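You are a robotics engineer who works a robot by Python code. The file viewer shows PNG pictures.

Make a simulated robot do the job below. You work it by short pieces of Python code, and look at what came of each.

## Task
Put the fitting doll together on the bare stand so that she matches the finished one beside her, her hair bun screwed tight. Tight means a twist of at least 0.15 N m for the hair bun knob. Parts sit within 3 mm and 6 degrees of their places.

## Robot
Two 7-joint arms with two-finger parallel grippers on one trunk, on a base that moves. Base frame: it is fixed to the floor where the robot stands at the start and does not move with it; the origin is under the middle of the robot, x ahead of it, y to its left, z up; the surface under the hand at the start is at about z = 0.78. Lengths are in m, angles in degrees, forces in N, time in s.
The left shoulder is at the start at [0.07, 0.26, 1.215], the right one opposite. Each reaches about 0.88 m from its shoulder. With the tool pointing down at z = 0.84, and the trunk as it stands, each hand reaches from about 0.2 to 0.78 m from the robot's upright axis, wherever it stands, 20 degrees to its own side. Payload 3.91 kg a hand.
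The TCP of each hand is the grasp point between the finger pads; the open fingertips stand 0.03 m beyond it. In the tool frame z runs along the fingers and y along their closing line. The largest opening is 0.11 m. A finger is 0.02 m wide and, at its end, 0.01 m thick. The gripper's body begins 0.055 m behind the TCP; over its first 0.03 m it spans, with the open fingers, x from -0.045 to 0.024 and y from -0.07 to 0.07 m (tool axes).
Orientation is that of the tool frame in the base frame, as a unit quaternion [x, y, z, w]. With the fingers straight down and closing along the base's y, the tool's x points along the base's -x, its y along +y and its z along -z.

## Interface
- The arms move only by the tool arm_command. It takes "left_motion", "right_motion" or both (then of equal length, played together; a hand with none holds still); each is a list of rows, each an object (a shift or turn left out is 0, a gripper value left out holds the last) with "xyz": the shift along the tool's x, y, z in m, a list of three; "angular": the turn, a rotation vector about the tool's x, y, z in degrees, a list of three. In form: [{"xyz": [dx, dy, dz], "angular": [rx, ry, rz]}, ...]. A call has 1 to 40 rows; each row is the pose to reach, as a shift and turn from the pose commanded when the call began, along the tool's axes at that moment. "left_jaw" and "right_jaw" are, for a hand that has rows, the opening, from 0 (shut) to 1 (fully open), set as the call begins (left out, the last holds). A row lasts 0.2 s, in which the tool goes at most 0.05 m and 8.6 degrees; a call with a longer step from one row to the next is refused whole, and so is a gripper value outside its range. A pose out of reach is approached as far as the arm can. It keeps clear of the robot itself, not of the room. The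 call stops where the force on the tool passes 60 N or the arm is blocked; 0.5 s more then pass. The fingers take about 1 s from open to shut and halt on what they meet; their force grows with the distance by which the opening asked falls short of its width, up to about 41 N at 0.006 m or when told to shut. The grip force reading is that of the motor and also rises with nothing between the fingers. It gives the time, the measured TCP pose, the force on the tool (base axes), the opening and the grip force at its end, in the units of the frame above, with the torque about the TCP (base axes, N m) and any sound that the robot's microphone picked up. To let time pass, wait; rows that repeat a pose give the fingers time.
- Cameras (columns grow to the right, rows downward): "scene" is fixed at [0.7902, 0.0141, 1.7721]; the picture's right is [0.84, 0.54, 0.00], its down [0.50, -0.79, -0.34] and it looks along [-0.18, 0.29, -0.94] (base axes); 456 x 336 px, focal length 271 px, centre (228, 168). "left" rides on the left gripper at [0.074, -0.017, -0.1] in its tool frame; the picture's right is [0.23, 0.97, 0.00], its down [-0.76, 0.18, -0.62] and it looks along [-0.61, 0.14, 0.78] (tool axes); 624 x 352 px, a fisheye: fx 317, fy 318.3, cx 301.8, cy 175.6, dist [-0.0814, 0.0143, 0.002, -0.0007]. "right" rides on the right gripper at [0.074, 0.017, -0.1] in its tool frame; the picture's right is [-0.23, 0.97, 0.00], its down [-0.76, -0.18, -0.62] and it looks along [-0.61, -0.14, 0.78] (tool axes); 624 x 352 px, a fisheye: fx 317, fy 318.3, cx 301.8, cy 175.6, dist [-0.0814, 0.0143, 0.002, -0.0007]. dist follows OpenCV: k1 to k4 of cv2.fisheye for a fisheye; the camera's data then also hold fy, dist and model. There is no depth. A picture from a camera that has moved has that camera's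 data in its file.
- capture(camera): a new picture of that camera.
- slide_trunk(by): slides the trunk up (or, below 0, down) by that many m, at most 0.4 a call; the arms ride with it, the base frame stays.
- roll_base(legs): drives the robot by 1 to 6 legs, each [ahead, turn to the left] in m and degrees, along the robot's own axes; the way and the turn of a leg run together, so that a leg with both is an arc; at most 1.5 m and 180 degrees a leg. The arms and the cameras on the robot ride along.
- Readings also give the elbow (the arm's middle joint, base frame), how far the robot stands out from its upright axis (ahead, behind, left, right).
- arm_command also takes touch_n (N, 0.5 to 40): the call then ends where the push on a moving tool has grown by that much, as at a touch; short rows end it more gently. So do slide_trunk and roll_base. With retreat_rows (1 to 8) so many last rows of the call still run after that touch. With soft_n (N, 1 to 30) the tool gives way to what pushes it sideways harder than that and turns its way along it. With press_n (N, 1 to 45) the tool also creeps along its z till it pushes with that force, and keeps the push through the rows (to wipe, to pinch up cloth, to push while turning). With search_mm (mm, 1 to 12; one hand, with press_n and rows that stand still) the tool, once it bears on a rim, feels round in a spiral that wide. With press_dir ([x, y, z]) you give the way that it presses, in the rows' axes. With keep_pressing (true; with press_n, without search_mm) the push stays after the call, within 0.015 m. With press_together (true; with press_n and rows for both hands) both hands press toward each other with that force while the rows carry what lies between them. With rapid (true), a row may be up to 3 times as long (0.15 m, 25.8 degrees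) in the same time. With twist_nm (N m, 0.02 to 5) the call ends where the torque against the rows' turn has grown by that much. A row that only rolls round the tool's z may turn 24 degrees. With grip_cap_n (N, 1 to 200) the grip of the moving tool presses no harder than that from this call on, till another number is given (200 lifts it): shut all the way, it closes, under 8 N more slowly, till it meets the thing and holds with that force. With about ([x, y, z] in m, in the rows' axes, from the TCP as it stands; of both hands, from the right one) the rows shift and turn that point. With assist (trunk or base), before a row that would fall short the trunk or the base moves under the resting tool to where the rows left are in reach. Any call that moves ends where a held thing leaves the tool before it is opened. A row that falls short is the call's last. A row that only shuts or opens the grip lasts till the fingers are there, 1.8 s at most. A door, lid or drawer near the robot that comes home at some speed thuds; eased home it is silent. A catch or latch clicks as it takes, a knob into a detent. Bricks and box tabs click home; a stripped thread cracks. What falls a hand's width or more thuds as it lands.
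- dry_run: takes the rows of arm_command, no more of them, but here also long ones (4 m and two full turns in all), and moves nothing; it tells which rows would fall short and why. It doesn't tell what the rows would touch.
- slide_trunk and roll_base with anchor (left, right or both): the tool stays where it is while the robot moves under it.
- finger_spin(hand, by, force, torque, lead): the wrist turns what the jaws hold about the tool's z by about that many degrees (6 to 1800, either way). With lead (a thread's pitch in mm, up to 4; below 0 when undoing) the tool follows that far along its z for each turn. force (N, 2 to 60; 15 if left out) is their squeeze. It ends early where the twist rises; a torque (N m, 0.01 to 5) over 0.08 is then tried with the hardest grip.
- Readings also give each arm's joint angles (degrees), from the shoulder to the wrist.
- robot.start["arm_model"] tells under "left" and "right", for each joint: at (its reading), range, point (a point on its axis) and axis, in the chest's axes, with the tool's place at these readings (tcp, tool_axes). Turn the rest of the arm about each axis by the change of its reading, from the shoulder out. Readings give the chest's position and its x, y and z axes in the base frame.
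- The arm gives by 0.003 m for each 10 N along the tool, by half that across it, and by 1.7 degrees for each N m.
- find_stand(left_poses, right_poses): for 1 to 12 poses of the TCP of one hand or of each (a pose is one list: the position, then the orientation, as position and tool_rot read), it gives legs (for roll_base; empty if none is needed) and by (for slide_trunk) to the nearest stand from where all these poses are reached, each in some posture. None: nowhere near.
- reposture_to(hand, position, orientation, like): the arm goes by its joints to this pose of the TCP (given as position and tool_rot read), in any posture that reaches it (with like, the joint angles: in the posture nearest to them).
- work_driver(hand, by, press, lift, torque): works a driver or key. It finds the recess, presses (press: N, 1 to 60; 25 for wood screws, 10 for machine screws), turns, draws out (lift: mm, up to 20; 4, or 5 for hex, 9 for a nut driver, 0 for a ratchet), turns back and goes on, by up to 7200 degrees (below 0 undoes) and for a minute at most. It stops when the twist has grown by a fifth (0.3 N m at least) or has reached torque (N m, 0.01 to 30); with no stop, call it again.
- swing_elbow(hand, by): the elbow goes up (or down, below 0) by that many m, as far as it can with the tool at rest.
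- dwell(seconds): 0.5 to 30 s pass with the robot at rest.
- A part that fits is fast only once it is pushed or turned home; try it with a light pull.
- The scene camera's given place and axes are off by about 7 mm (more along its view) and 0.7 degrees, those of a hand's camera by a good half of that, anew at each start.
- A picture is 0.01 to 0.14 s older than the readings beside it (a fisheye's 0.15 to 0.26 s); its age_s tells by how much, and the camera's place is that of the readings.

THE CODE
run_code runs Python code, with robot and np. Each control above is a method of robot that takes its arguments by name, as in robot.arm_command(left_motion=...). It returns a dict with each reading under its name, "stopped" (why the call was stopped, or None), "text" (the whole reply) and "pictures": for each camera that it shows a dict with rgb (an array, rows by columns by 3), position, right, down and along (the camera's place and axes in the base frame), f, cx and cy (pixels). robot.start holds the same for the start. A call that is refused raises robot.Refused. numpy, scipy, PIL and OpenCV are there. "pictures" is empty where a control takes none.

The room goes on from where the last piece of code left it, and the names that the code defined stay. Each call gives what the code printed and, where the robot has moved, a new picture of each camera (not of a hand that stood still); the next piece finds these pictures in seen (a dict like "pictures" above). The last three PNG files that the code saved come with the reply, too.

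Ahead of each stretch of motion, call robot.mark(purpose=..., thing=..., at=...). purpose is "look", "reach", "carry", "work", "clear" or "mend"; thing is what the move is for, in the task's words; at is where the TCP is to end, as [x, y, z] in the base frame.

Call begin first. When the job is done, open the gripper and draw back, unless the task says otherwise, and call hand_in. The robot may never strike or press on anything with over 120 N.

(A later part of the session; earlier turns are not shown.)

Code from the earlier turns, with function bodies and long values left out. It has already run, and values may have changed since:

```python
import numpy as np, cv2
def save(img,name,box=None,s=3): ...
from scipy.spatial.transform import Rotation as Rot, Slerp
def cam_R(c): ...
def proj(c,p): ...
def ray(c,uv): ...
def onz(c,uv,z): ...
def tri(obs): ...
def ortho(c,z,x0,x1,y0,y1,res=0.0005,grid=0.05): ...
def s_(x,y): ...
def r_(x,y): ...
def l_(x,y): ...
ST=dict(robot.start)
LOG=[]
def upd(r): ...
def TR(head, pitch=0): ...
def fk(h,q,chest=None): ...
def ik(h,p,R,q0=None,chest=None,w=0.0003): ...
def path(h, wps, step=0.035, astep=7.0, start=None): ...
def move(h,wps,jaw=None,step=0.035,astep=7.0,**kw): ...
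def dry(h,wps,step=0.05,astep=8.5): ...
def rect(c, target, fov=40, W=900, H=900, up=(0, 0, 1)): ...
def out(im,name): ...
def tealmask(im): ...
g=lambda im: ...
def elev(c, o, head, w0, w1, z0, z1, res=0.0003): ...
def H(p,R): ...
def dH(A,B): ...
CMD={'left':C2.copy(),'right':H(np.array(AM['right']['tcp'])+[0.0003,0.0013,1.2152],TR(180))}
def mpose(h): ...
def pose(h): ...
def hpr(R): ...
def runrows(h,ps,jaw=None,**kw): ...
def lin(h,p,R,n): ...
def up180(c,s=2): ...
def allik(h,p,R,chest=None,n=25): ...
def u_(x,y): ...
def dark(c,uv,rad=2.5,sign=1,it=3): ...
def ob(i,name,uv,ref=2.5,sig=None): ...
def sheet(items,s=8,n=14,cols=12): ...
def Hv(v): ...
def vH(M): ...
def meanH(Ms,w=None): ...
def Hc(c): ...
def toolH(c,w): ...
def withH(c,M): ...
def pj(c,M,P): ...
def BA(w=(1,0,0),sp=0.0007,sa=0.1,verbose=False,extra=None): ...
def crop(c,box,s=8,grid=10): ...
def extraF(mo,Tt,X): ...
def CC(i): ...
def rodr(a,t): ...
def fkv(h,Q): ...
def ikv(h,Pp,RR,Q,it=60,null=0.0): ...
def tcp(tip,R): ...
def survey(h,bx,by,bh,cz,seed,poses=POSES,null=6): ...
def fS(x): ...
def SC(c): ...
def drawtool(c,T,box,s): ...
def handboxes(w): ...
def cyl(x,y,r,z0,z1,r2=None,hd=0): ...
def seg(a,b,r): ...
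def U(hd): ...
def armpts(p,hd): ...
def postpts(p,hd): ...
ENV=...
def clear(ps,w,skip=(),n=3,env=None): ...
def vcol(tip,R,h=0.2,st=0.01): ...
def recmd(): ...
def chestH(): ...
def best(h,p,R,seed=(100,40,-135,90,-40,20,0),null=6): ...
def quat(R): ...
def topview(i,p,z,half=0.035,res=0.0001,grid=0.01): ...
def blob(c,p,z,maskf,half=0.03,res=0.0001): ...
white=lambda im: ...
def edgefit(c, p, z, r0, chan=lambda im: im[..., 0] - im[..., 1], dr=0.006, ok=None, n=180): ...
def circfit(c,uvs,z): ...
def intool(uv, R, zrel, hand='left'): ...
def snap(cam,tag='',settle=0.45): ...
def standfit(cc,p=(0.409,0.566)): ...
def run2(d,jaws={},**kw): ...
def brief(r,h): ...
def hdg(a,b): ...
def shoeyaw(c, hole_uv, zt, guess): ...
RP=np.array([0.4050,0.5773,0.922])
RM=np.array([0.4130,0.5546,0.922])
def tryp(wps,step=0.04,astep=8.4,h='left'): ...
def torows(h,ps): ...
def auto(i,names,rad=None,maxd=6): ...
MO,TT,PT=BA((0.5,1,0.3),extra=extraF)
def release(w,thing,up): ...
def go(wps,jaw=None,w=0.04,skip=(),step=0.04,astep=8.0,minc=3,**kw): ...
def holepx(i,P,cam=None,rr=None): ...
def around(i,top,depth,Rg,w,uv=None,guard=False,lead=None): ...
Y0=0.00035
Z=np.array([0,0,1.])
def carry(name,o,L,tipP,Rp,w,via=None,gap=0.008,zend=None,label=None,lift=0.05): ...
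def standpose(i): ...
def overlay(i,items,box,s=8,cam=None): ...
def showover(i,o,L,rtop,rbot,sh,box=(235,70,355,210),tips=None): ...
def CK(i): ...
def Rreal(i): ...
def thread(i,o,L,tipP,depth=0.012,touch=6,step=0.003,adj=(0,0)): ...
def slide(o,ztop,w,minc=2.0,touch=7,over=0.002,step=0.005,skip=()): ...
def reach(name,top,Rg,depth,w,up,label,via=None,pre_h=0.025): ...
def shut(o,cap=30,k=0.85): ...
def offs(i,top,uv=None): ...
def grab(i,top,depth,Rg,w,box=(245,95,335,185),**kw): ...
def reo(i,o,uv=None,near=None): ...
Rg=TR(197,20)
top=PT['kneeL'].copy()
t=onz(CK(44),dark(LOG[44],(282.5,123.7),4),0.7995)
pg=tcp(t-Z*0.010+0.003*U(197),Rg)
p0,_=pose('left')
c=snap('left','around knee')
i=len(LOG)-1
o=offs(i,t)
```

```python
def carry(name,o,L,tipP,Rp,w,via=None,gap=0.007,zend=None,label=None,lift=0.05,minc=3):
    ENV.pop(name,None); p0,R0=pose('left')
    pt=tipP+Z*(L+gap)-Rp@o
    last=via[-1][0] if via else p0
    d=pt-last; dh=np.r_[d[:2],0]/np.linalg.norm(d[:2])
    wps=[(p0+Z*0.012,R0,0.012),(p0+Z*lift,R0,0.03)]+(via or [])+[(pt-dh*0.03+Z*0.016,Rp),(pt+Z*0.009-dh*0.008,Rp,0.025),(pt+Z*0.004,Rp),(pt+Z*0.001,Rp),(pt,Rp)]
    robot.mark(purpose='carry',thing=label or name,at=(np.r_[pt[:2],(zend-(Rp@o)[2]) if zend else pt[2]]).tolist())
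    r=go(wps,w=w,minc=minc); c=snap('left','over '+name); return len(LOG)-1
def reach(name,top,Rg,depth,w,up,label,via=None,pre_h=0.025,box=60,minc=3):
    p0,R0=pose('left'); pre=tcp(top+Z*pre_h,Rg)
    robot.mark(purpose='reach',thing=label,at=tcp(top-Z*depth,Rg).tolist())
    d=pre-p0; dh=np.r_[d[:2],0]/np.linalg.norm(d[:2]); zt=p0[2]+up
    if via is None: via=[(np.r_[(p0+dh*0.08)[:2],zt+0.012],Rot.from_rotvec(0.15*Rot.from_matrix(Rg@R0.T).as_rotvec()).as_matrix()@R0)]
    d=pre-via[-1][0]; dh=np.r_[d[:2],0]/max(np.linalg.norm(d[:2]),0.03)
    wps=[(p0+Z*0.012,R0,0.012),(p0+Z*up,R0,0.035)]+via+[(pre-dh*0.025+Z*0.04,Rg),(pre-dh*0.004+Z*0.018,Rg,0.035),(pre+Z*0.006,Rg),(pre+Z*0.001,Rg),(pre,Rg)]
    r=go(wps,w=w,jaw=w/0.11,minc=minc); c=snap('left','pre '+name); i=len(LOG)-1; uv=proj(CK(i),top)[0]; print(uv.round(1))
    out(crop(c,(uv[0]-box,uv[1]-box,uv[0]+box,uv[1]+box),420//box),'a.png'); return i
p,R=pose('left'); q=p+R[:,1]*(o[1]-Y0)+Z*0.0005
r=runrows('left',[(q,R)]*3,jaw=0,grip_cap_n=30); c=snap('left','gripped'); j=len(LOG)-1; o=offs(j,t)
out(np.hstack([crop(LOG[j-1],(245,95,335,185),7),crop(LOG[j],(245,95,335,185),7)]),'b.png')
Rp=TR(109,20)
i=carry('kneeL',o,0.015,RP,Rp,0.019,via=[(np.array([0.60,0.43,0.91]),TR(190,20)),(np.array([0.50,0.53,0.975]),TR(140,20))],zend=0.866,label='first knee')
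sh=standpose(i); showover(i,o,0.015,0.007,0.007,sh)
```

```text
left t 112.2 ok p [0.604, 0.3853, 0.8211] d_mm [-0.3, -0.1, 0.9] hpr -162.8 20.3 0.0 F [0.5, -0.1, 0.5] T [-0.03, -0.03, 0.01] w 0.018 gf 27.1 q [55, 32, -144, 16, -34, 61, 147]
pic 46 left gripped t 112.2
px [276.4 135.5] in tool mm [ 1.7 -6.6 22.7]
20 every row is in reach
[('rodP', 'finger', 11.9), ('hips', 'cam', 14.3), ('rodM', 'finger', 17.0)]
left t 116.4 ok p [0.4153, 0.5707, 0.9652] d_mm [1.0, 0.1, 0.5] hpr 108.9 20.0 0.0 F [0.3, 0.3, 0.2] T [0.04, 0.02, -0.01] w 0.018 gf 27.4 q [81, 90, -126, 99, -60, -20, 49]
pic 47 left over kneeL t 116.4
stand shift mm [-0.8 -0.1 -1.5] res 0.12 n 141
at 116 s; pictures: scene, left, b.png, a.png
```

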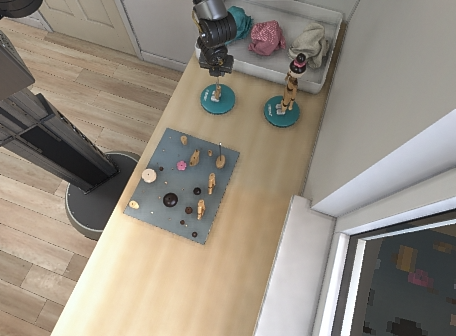

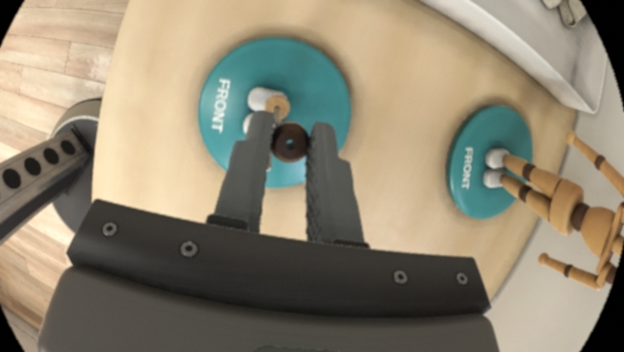

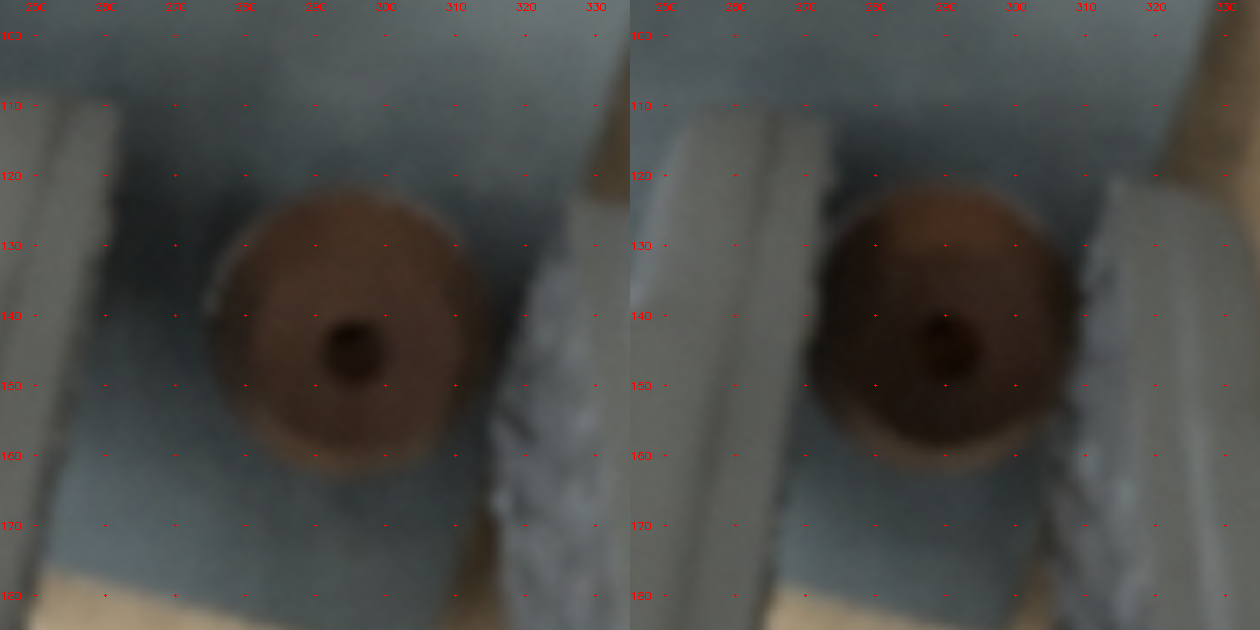

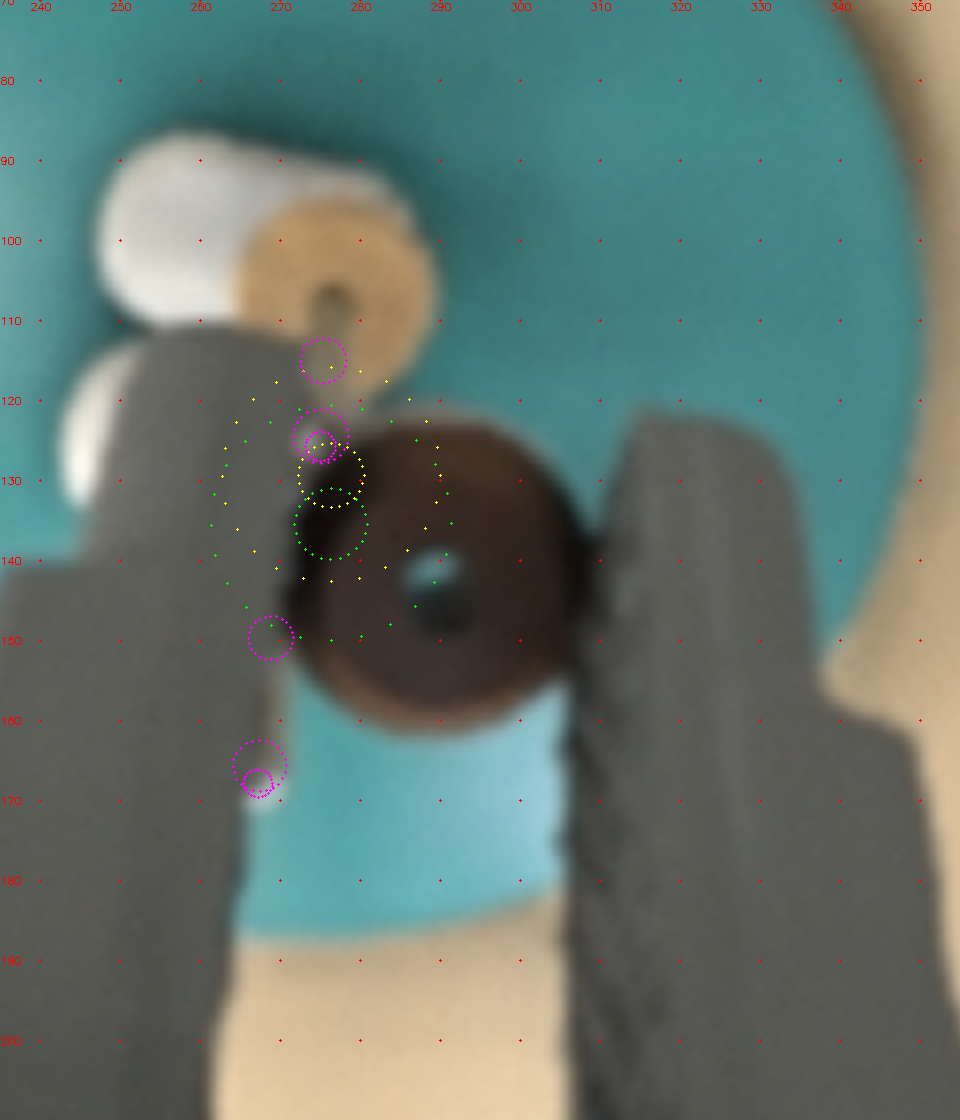

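```python
def grab(i,top,depth,Rg,w,box=(245,95,335,185),uv=None,**kw):
    t=around(i,top,depth,Rg,w,uv=uv,**kw); i=len(LOG)-1; o=offs(i,t)
    assert abs(o[1])<0.003 and abs(o[0])<0.006,'check'
    j=shut(o); o=o.copy(); o[1]=Y0+0.0001
    p,R=pose('left'); t=p+Rreal(j)@o
    out(np.hstack([crop(LOG[i],box,7),overlay(j,[(t,0.0021,(0,255,0))],box,7)]),'b.png'); return o
def shift(i,o,L,tipP,gap=0.004):
    p,R=pose('left'); d=tipP-(p+Rreal(i)@o-Z*L); print('shift mm',(d*1000).round(1)); q=p+[d[0],d[1],min(0,d[2]+gap)]
    ps=path('left',[(q,R)],0.004); r=runrows('left',ps+[ps[-1]]); snap('left','shifted'); return len(LOG)-1
o=reo(i,o,uv=(290.1,144.3))
i=shift(i,o,0.015,RP+sh+[0.0003,0,0],gap=0.005); sh=standpose(i); showover(i,o,0.015,0.007,0.007,sh)
```

```text
px [290.1 144.3] in tool mm [-1.   0.5 21.7]
shift mm [-8.2  0.4 -8.5]
left t 117.3 ok p [0.4061, 0.5725, 0.9619] d_mm [-0.0, 1.5, 0.7] hpr 109.1 20.0 -0.1 F [-0.4, 0.5, -0.3] T [0.0, 0.01, 0.01] w 0.018 gf 27.2 q [80, 91, -127, 100, -59, -21, 49]
pic 48 left shifted t 117.3
stand shift mm [-1.  -0.3 -1.7] res 0.11 n 141
at 117 s; pictures: scene, left, a.png
```

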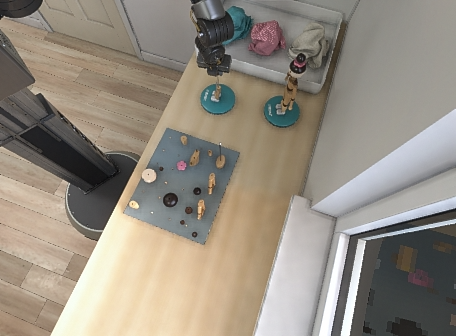

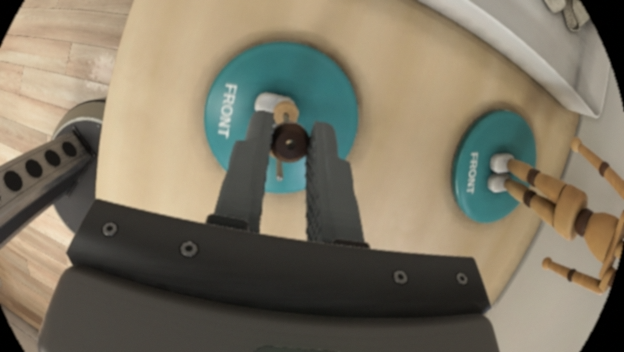

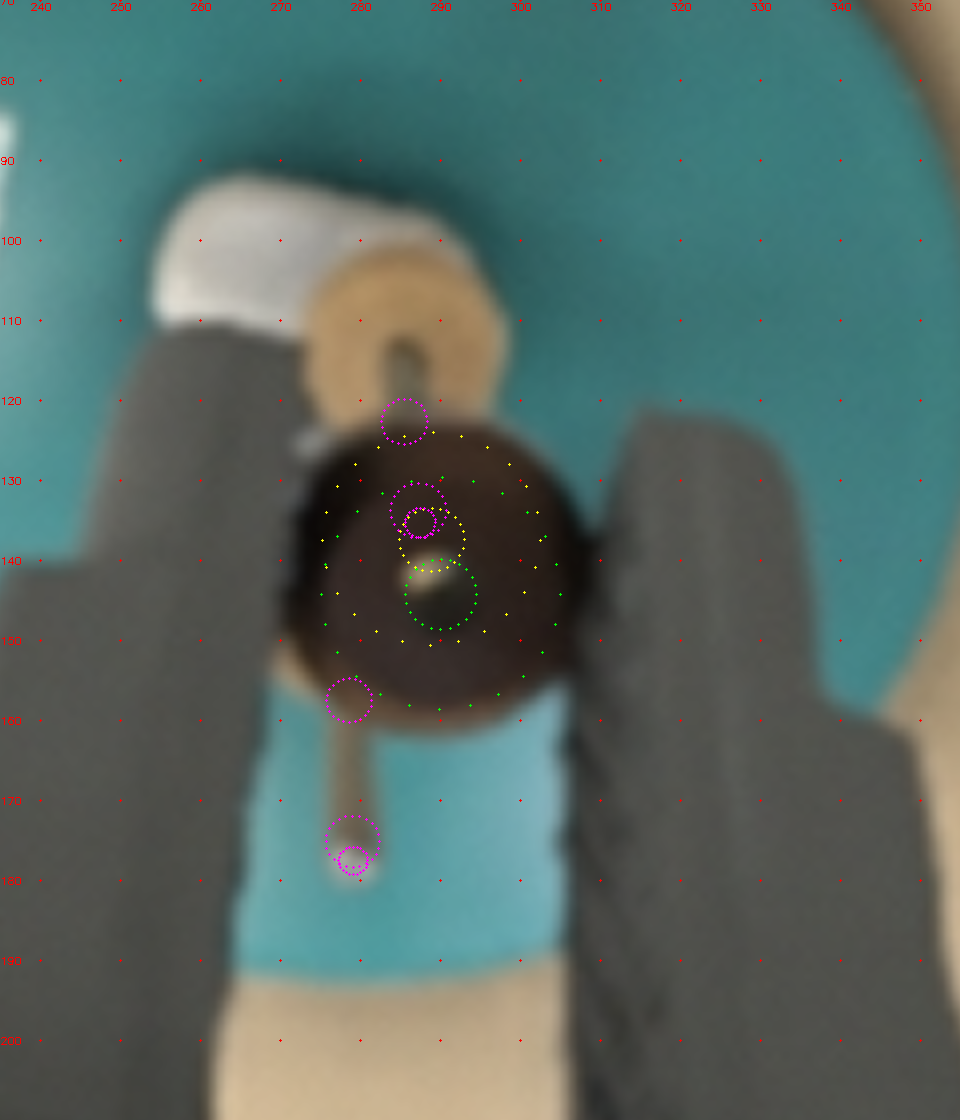

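```python
r=thread(i,o,0.015,RP+sh,adj=(0.0001,-0.0003))
if not r['stopped']:
    r=slide(o,0.866,0.019,over=0.004)
    print('knee top at',(mpose('left')[0]+Rp@o)[2])
    p0,R0=release(0.030,'first knee',0.09)
    c=snap('left','released'); out(crop(c,(200,30,420,260),4),'b.png')
    ENV['leg']=np.vstack([ENV['leg'],cyl(*RP[:2],.0097,.851,.866)])
for hd in(0,30,60,90,120):
    print(hd,clear(vcol(PT['kneeR']*[1,1,0]+Z*0.788,TR(hd,20)),0.032,('kneeR',),2),best('left',tcp(PT['kneeR']-Z*0.008,TR(hd,20)),TR(hd,20)))
```

```text
foot to tip mm [-0.4 -0.6 -5.3]
left t 119.2 STOP p [0.4063, 0.5705, 0.9502] d_mm [0.5, 0.1, -0.0] hpr 109.1 20.1 0.1 F [0.3, -0.1, 0.3] T [-0.01, 0.0, 0.0] w 0.018 gf 26.4 q [78, 89, -128, 99, -56, -21, 49]
   > stopped in row 7 (left hand): the force on the tool changed by as much as was asked; the commanded pose now lies on the row's line, as far along as the tool got
foot below tip mm 5.8
0 [('armA', 'body', 16.5), ('pegs', 'finger', 32.5)] (array([ 52.6,  22.9, -89.4,  58.7, -42.9, -35.5, -48. ]), np.float64(0.0), array([0.465, 0.235, 1.188]))
30 [('pegs', 'finger', 22.3), ('armA', 'body', 28.9)] (array([ 57.5,  12.9, -98.1,  45.1, -53.1, -31.4, -10.4]), np.float64(0.0), array([0.47 , 0.165, 1.201]))
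60 [('pegs', 'finger', 23.8), ('cap2', 'finger', 33.3)] (array([  60.1,   -7.4, -149.5,   16.5,  -51.7,   18.6,   41.1]), np.float64(0.0), array([0.425, 0.054, 1.197]))
90 [('pegs', 'finger', 24.4), ('cap2', 'finger', 36.0)] (array([ 5.660e+01, -7.200e+00, -2.036e+02,  7.800e+00, -1.000e-01,
        5.990e+01,  1.275e+02]), np.float64(0.0027), array([0.424, 0.086, 1.175]))
120 [('pegs', 'finger', 27.9), ('cap2', 'finger', 38.2)] (array([  55.1,   -3.9, -194.9,    0.6,   -0.2,   71. ,  150. ]), np.float64(0.028), array([0.424, 0.104, 1.165]))
at 119 s; pictures: scene, left
```

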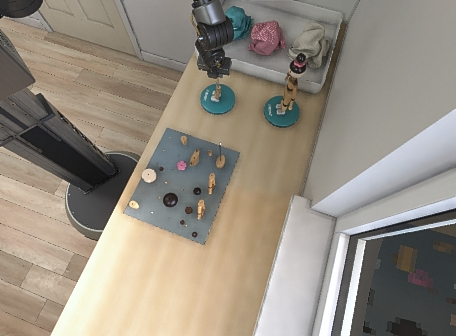

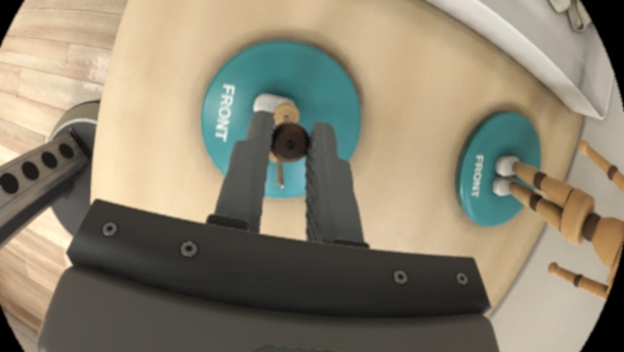

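```python
c=snap('left','knee stop'); i=len(LOG)-1; sh=standpose(i); showover(i,o,0.015,0.007,0.007,sh)
out(np.clip(crop(c,(265,115,315,165),14,5).astype(float)*3,0,255).astype(np.uint8),'b.png')
```

```text
pic 49 left knee stop t 119.2
stand shift mm [-1.3 -0.5 -0.7] res 0.12 n 142
at 119 s; pictures: a.png, b.png
```

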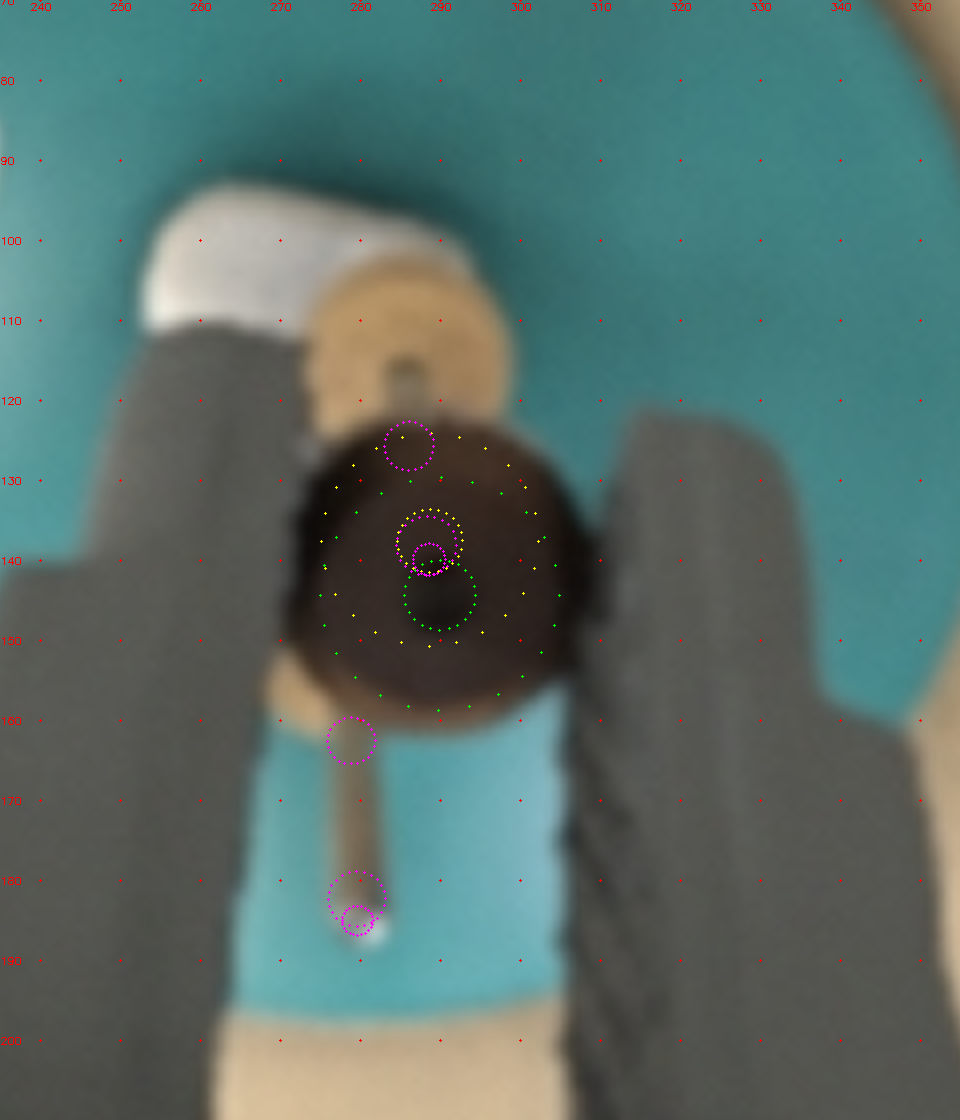

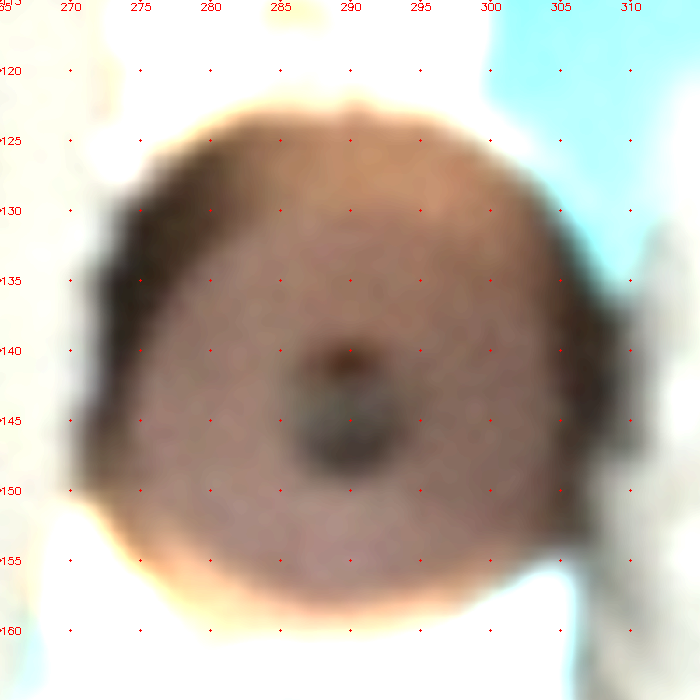

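```python
r=slide(o,0.866,0.019,over=0.004,step=0.004)
print('knee top at',(mpose('left')[0]+Rp@o)[2])
c=snap('left','knee down'); out(crop(c,(200,30,420,260),4),'b.png')
```

```text
goes to 0.8827 short of seat mm -4.0
left t 120.2 STOP p [0.4062, 0.5703, 0.9498] d_mm [0.4, -0.1, -0.0] hpr 109.0 20.3 0.5 F [1.7, 0.6, 0.7] T [0.04, -0.07, -0.07] w 0.018 gf 27.4 q [78, 89, -128, 99, -56, -21, 50]
   > stopped in row 3 (left hand): the force on the tool changed by as much as was asked; the commanded pose now lies on the row's line, as far along as the tool got
knee top at 0.9290691467063596
pic 50 left knee down t 120.2
at 120 s; pictures: scene, b.png
```

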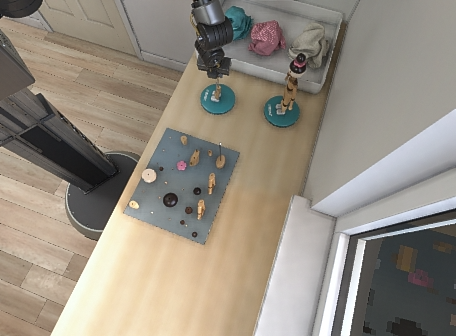

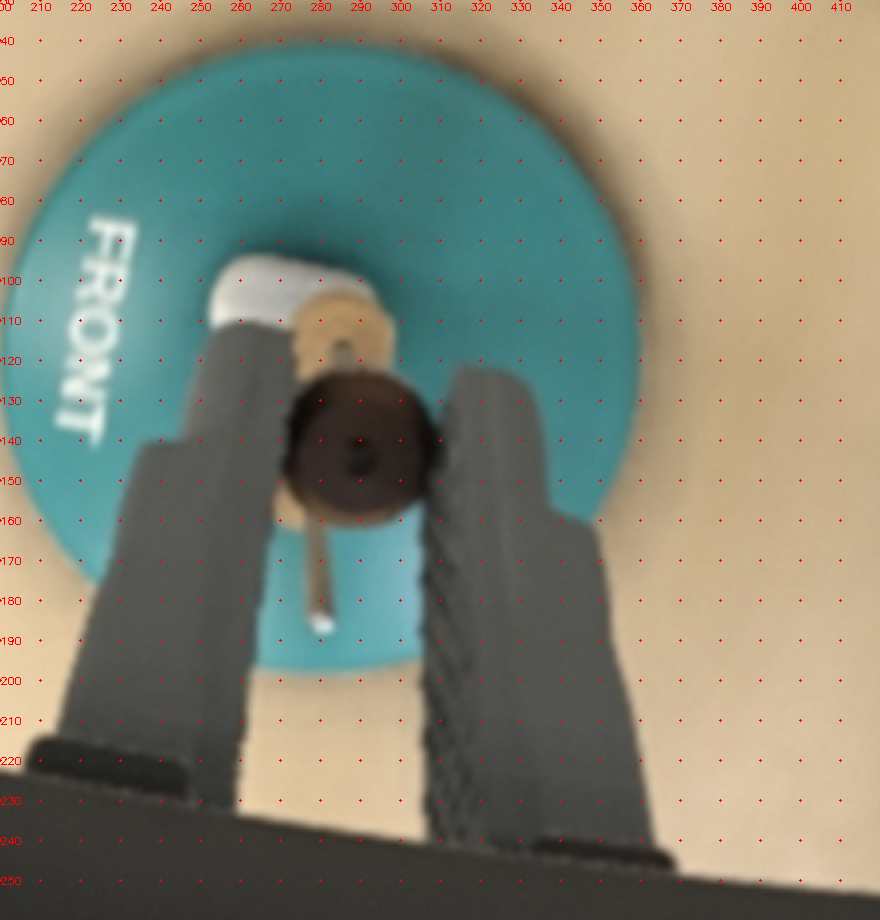

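```python
def search(mm=2,press=6,rows=3,h='left'):
    p,R=pose(h); r=runrows(h,[(p,R)]*rows,press_n=press,search_mm=mm,press_dir=(R.T@(-Z)).tolist()); print('moved mm',((mpose(h)[0]-p)*1000).round(1)); return r
r=search(2,6)
print('knee top at',(mpose('left')[0]+Rp@o)[2])
c=snap('left','knee search'); i=len(LOG)-1; sh=standpose(i); out(crop(c,(200,30,420,260),4),'b.png')
```

```text
(cmd reset)
left t 128.5 ok p [0.4079, 0.571, 0.8969] d_mm [0.0, 0.0, 0.0] hpr 109.3 19.9 -2.3 F [2.0, 1.2, 1.1] T [0.03, -0.01, -0.03] w 0.018 gf 26.9 q [69, 80, -131, 89, -45, -14, 51]
   > the left tool went since the first touch: [0.0013, 0.0007, -0.054]
moved mm [  2.1   0.6 -52.9]
knee top at 0.8761691467063597
pic 51 left knee search t 128.5
stand shift mm [ 0.  -0.3 -1.4] res 0.08 n 138
at 129 s; pictures: scene, left, b.png
```

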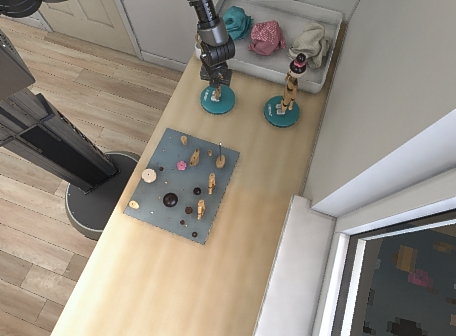

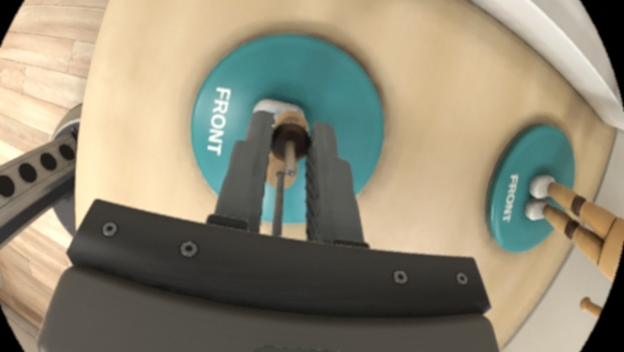

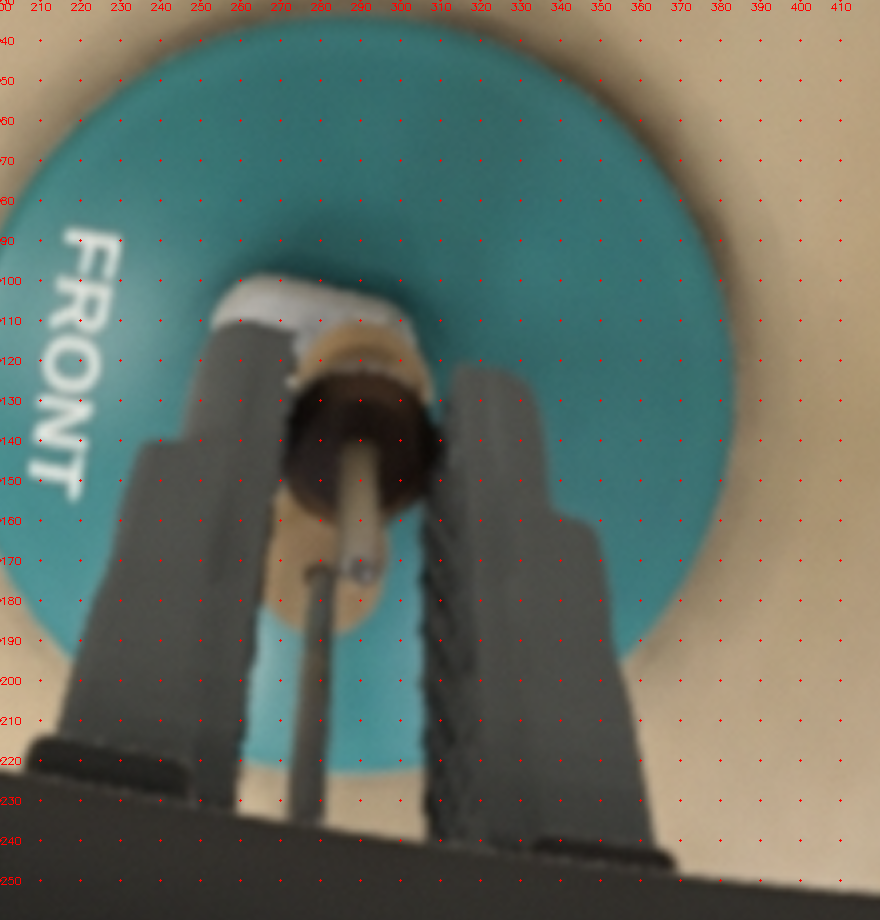

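```python
r=slide(o,0.866,0.019,over=0.005,step=0.004,touch=5)
print('knee top at',(mpose('left')[0]+Rp@o)[2])
p0,R0=release(0.030,'first knee',0.09)
c=snap('left','released'); out(crop(c,(200,30,420,260),4),'b.png')
ENV['leg']=np.vstack([ENV['leg'],cyl(*RP[:2],.0097,.851,.866)])
Rg=TR(35,20); top=PT['kneeR'].copy(); top[2]=0.7995; top[:2]=onz(CC(38),dark(LOG[38],(509,123),2),0.7995)[:2]; print(top)
i=reach('kneeR',top,Rg,0.011,0.030,0.085,'second knee',via=[(np.array([0.425,0.48,0.995]),TR(100,20)),(np.array([0.47,0.22,0.98]),TR(70,20)),(np.array([0.58,0.04,0.93]),TR(40,20))],pre_h=0.03)
```

```text
goes to 0.8817 short of seat mm -5.0
left t 130.4 STOP p [0.4097, 0.5711, 0.8826] d_mm [1.3, 0.1, -0.0] hpr 109.4 19.8 -2.5 F [-0.2, -0.2, 1.6] T [0.04, -0.03, -0.03] w 0.018 gf 27.0 q [59, 79, -122, 86, -44, -14, 50]
   > stopped in row 5 (left hand): the force on the tool changed by as much as was asked; the commanded pose now lies on the row's line, as far along as the tool got
knee top at 0.8618691467063597
left t 130.9 ok p [0.4099, 0.5711, 0.8823] d_mm [1.5, 0.1, -0.3] hpr 109.5 19.8 -2.6 F [-1.0, -1.3, -0.2] T [0.0, 0.01, 0.0] w 0.03 gf 0.0 q [59, 79, -122, 86, -44, -14, 50]
pic 52 left released t 130.9
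[0.65191464 0.04147944 0.7995    ]
26 every row is in reach
[('rodP', 'finger', 11.9), ('rodM', 'finger', 12.4), ('leg', 'finger', 20.7)]
left t 136.6 ok p [0.6475, 0.0374, 0.8583] d_mm [4.0, 1.8, 0.6] hpr 35.6 19.5 -0.0 F [-0.7, 0.6, 0.1] T [0.0, 0.0, 0.0] w 0.03 gf 0.1 q [70, 11, -123, 55, -55, -16, 17]
pic 53 left pre kneeR t 136.6
[288.2 122.2]
at 137 s; pictures: scene, left, b.png, a.png
```

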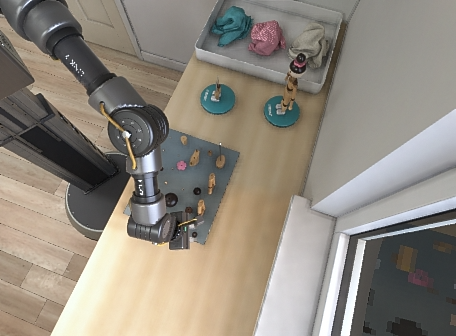

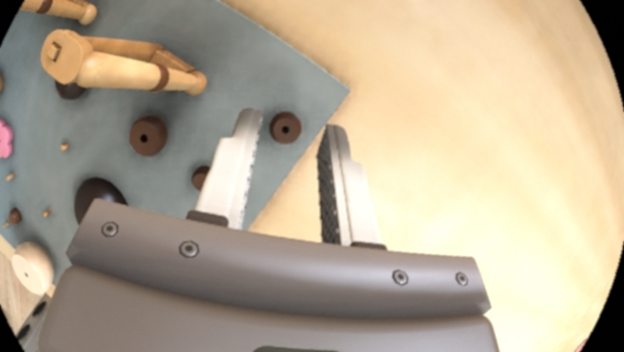

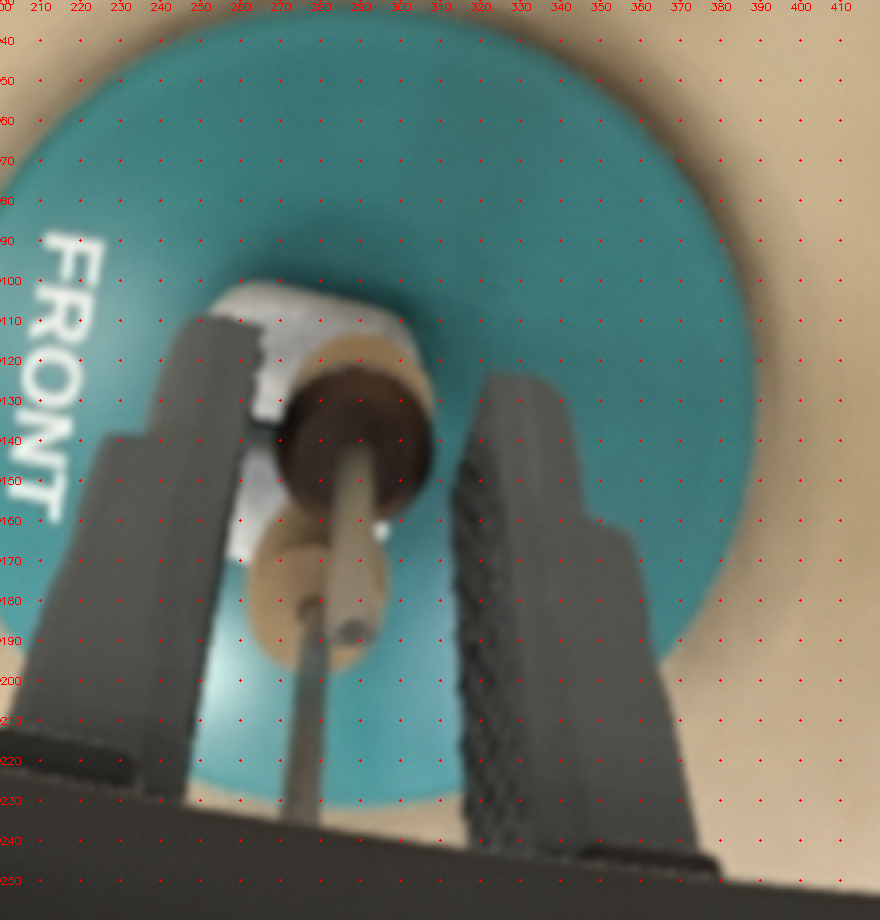

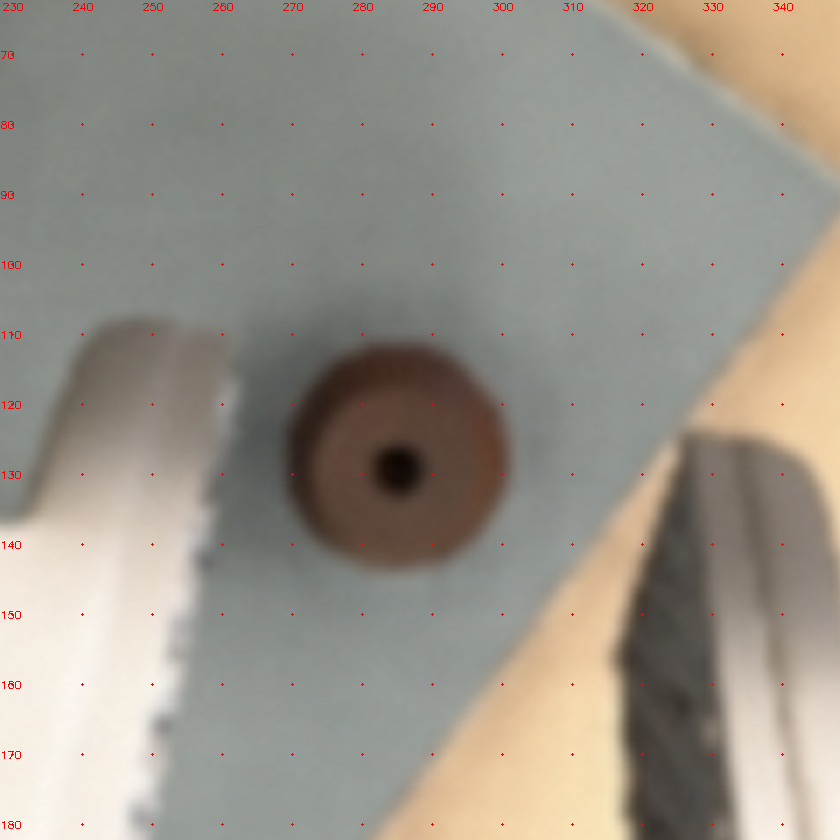

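```python
def resync(i):
    T=toolH(LOG[i],(1,1,0)); print('resync',dH(CMD['left'],T)); CMD['left']=T.copy(); LOG[i]['cmd']=T.copy()
resync(i); ZT=0.7857
t=onz(CK(i),dark(LOG[i],(285,129.3),4),0.7995); print(t)
pg=tcp(t+0.003*U(35),Rg); pg[2]=0.8212; p0,_=pose('left')
r=move('left',[(np.r_[pg[:2],p0[2]-0.016],Rg,0.008),(pg+Z*0.004,Rg,0.008),(pg+Z*0.001,Rg),(pg,Rg)])
c=snap('left','around knee'); i=len(LOG)-1; o=offs(i,t); out(crop(c,(235,85,355,185),8),'a.png')
```

```text
resync ([4.82, 1.27, 0.76], [0.21, -0.51, -0.56])
[0.65218925 0.04121931 0.7995    ]
left t 138.4 ok p [0.6442, 0.0393, 0.8211] d_mm [-2.0, 2.2, -0.1] hpr 34.7 20.0 -0.2 F [-0.6, 1.0, 0.3] T [0.03, 0.0, 0.0] w 0.03 gf 0.2 q [65, 8, -124, 45, -50, -14, 12]
pic 54 left around knee t 138.4
px [288.6 141.4] in tool mm [-0.4 -0.4 23. ]
at 138 s; pictures: scene, left, a.png
```

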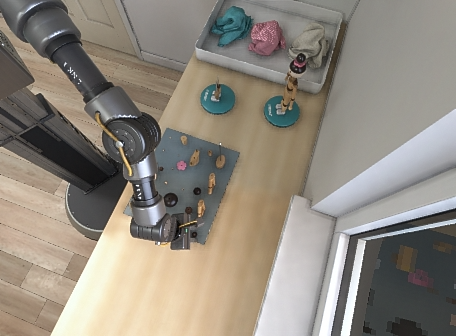

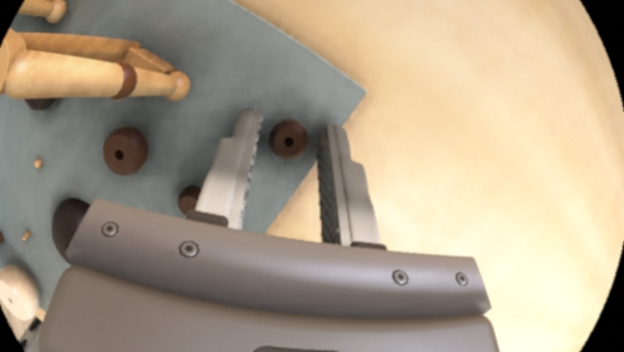

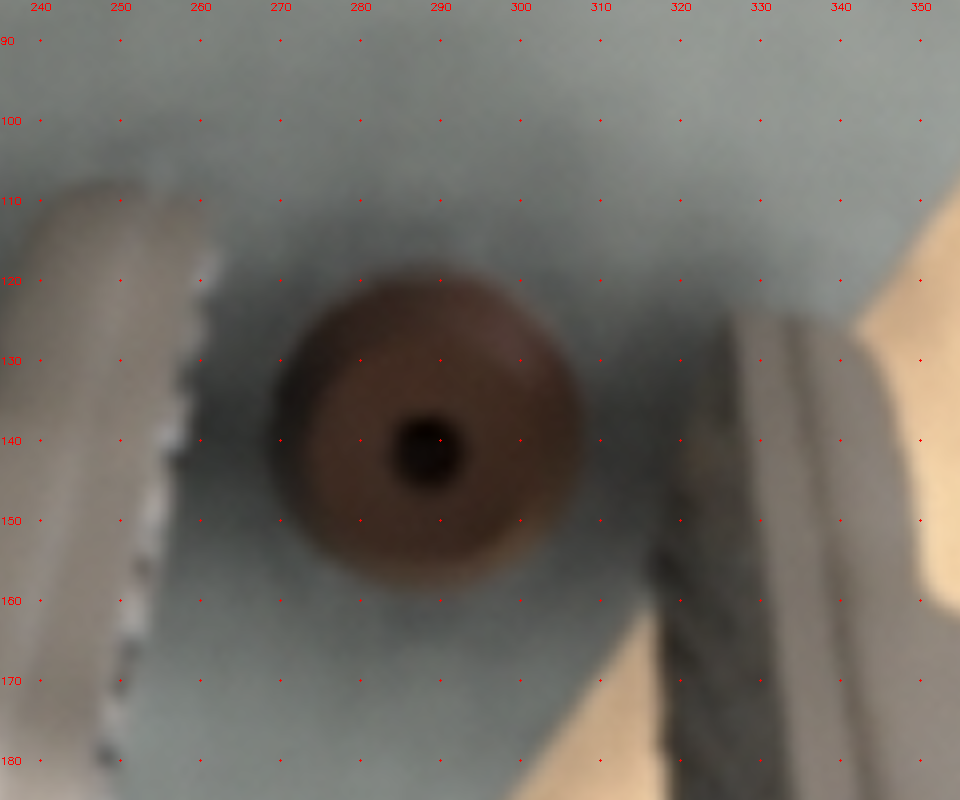

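```python
p,R=pose('left'); q=p+R[:,1]*(o[1]-Y0)*0.9-Z*0.0008
r=runrows('left',[(q,R)]*2,jaw=0,grip_cap_n=30); c=snap('left','gripped'); j=len(LOG)-1
o=offs(j,t,uv=dark(LOG[j],(290.3,142),5))
assert abs(o[1]-Y0)<0.0006
out(np.hstack([crop(LOG[j-1],(245,95,335,185),7),crop(LOG[j],(245,95,335,185),7)]),'b.png')
Rp=TR(109,20)
i=carry('kneeR',o,0.014,RM,Rp,0.019,via=[(np.array([0.60,0.035,0.925]),TR(40,20)),(np.array([0.47,0.20,0.975]),TR(70,20)),(np.array([0.43,0.42,0.985]),TR(102,20))],zend=0.862,label='second knee',gap=0.005)
sh=standpose(i); showover(i,o,0.014,0.007,0.007,sh)
```

```text
left t 139.3 ok p [0.6446, 0.0369, 0.8208] d_mm [-1.3, -0.7, 0.4] hpr 34.7 20.0 -0.2 F [0.3, -0.5, 1.4] T [0.06, 0.02, 0.02] w 0.0179 gf 27.1 q [65, 8, -124, 45, -50, -14, 12]
pic 55 left gripped t 139.3
px [290.  142.6] in tool mm [-0.4  0.3 22.1]
24 every row is in reach
[('rodM', 'finger', 11.4), ('rodP', 'finger', 19.0), ('pegs', 'finger', 39.4)]
left t 144.4 ok p [0.416, 0.5497, 0.962] d_mm [0.9, 2.0, 0.1] hpr 108.9 20.3 0.5 F [0.4, -0.4, 0.0] T [-0.02, 0.01, -0.01] w 0.0179 gf 24.9 q [82, 88, -129, 102, -60, -22, 54]
pic 56 left over kneeR t 144.4
stand shift mm [-0.8 -1.7 -1.2] res 0.11 n 146
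at 144 s; pictures: scene, left, b.png, a.png
```

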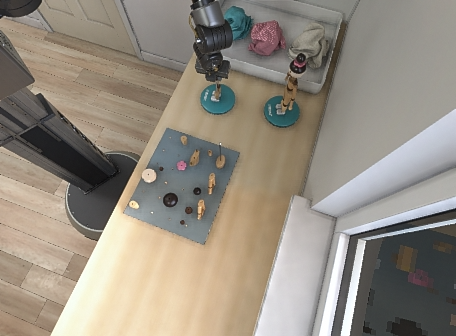

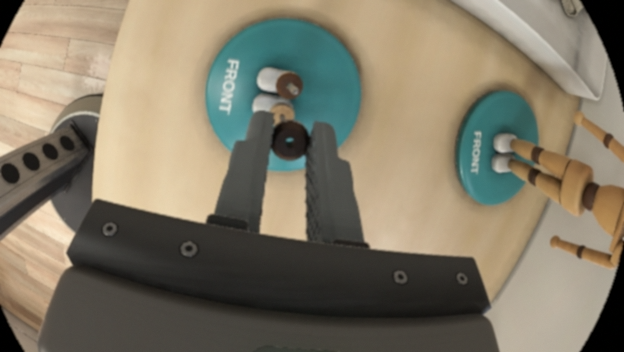

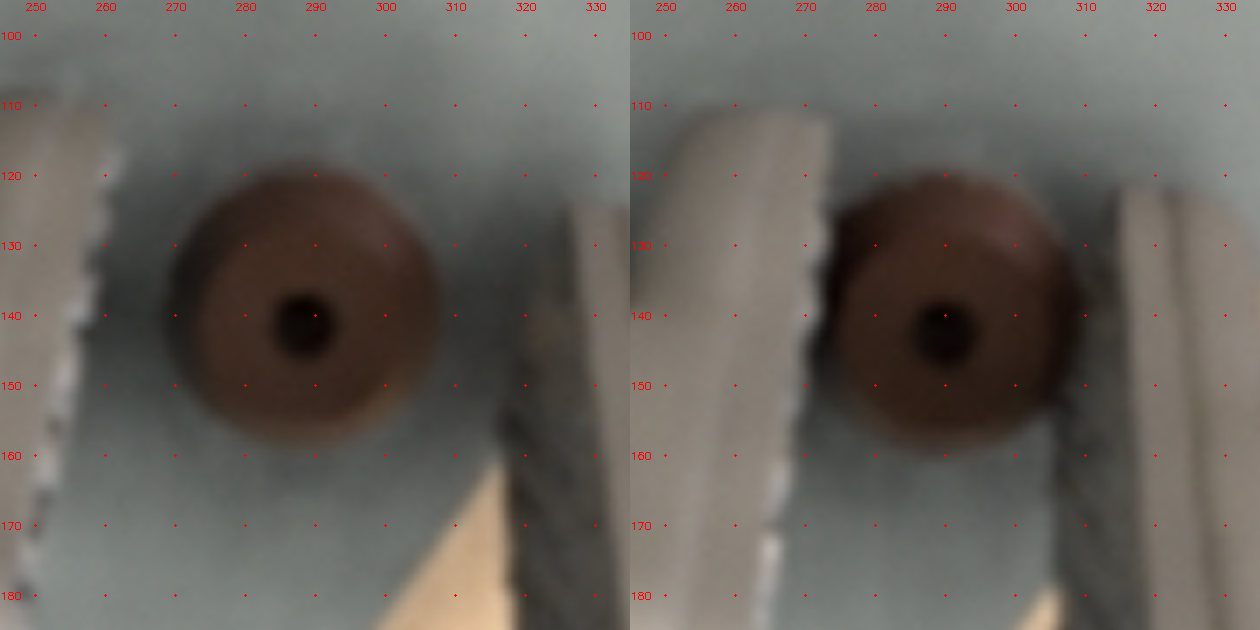

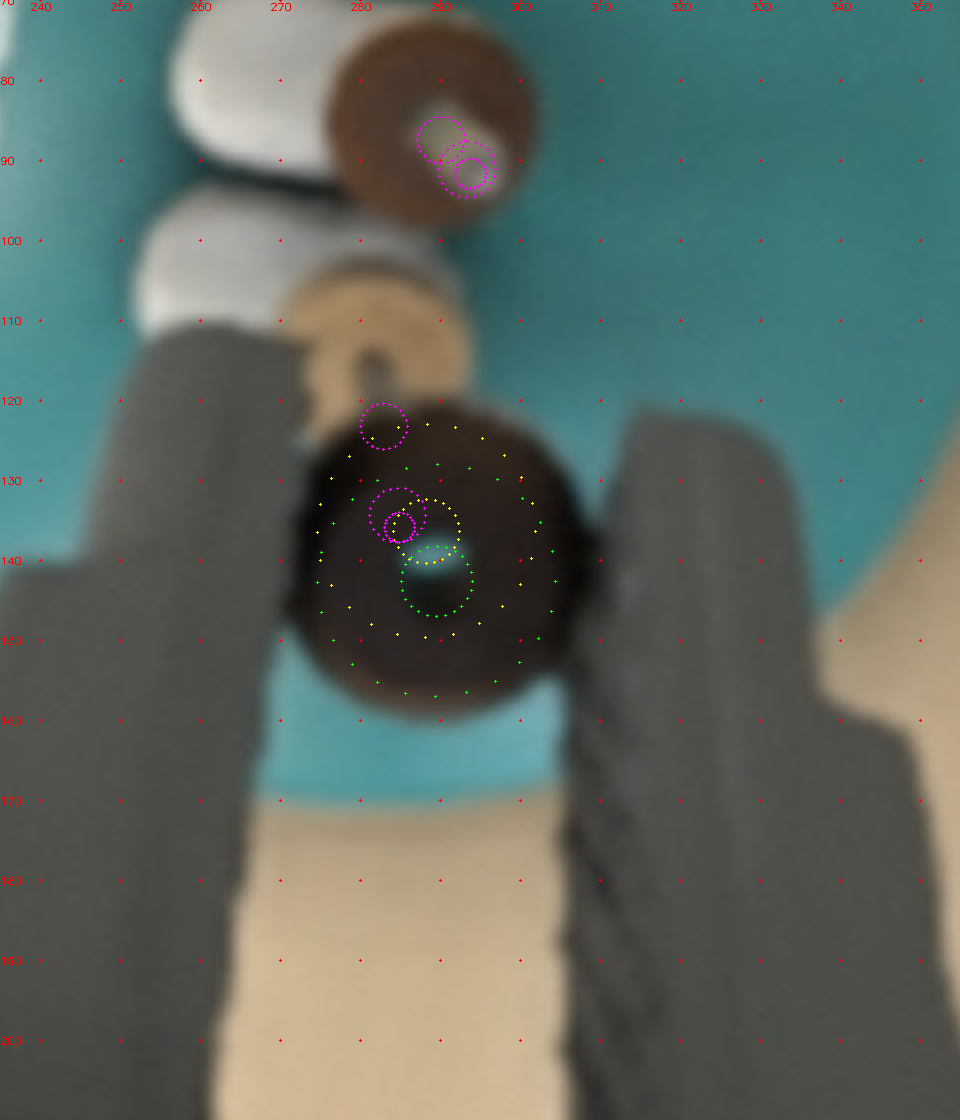

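```python
def thread(i,o,L,tipP,UP=None,depth=0.012,touch=7,step=0.003,adj=(0,0),dyaw=0):
    p,R=pose('left'); Rr=Rreal(i); D=np.eye(3)
    if UP is not None:
        a=Rr@UP; D=Rot.from_rotvec(np.cross(a,Z)).as_matrix(); print('tilt fix deg %.2f'%np.degrees(np.linalg.norm(np.cross(a,Z))))
    D=Rot.from_euler('z',dyaw,degrees=True).as_matrix()@D
    b=p+D@Rr@o-Z*L; d=tipP-b; d[:2]+=adj; print('foot to tip mm',(d*1000).round(1)); R2=D@R
    wps=[(p+[d[0],d[1],min(d[2]+0.004,-0.0005)],R2,0.0012),(p+[d[0],d[1],d[2]-depth],R2,step)]
    r=move('left',wps,touch_n=touch); print('foot below tip mm %.1f'%((tipP[2]-(mpose('left')[0]+R@o-Z*L)[2])*1000)); return r
UP=Rreal(j).T@Z
r=thread(i,o,0.014,RM+sh,UP,adj=(0.0003,0.0001))
c=snap('left','threaded'); i=len(LOG)-1; sh=standpose(i); showover(i,o,0.014,0.007,0.007,sh)
```

```text
tilt fix deg 0.55
foot to tip mm [-0.5 -1.5 -6.2]
left t 146.8 ok p [0.4151, 0.5464, 0.9423] d_mm [0.5, 0.3, -1.4] hpr 108.8 19.7 -0.4 F [1.0, 0.2, 0.2] T [0.01, 0.04, -0.01] w 0.0179 gf 24.2 q [78, 85, -129, 100, -56, -20, 54]
foot below tip mm 13.4
pic 57 left threaded t 146.8
stand shift mm [-1.5 -2.  -0.9] res 0.11 n 149
at 147 s; pictures: scene, left, a.png
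```

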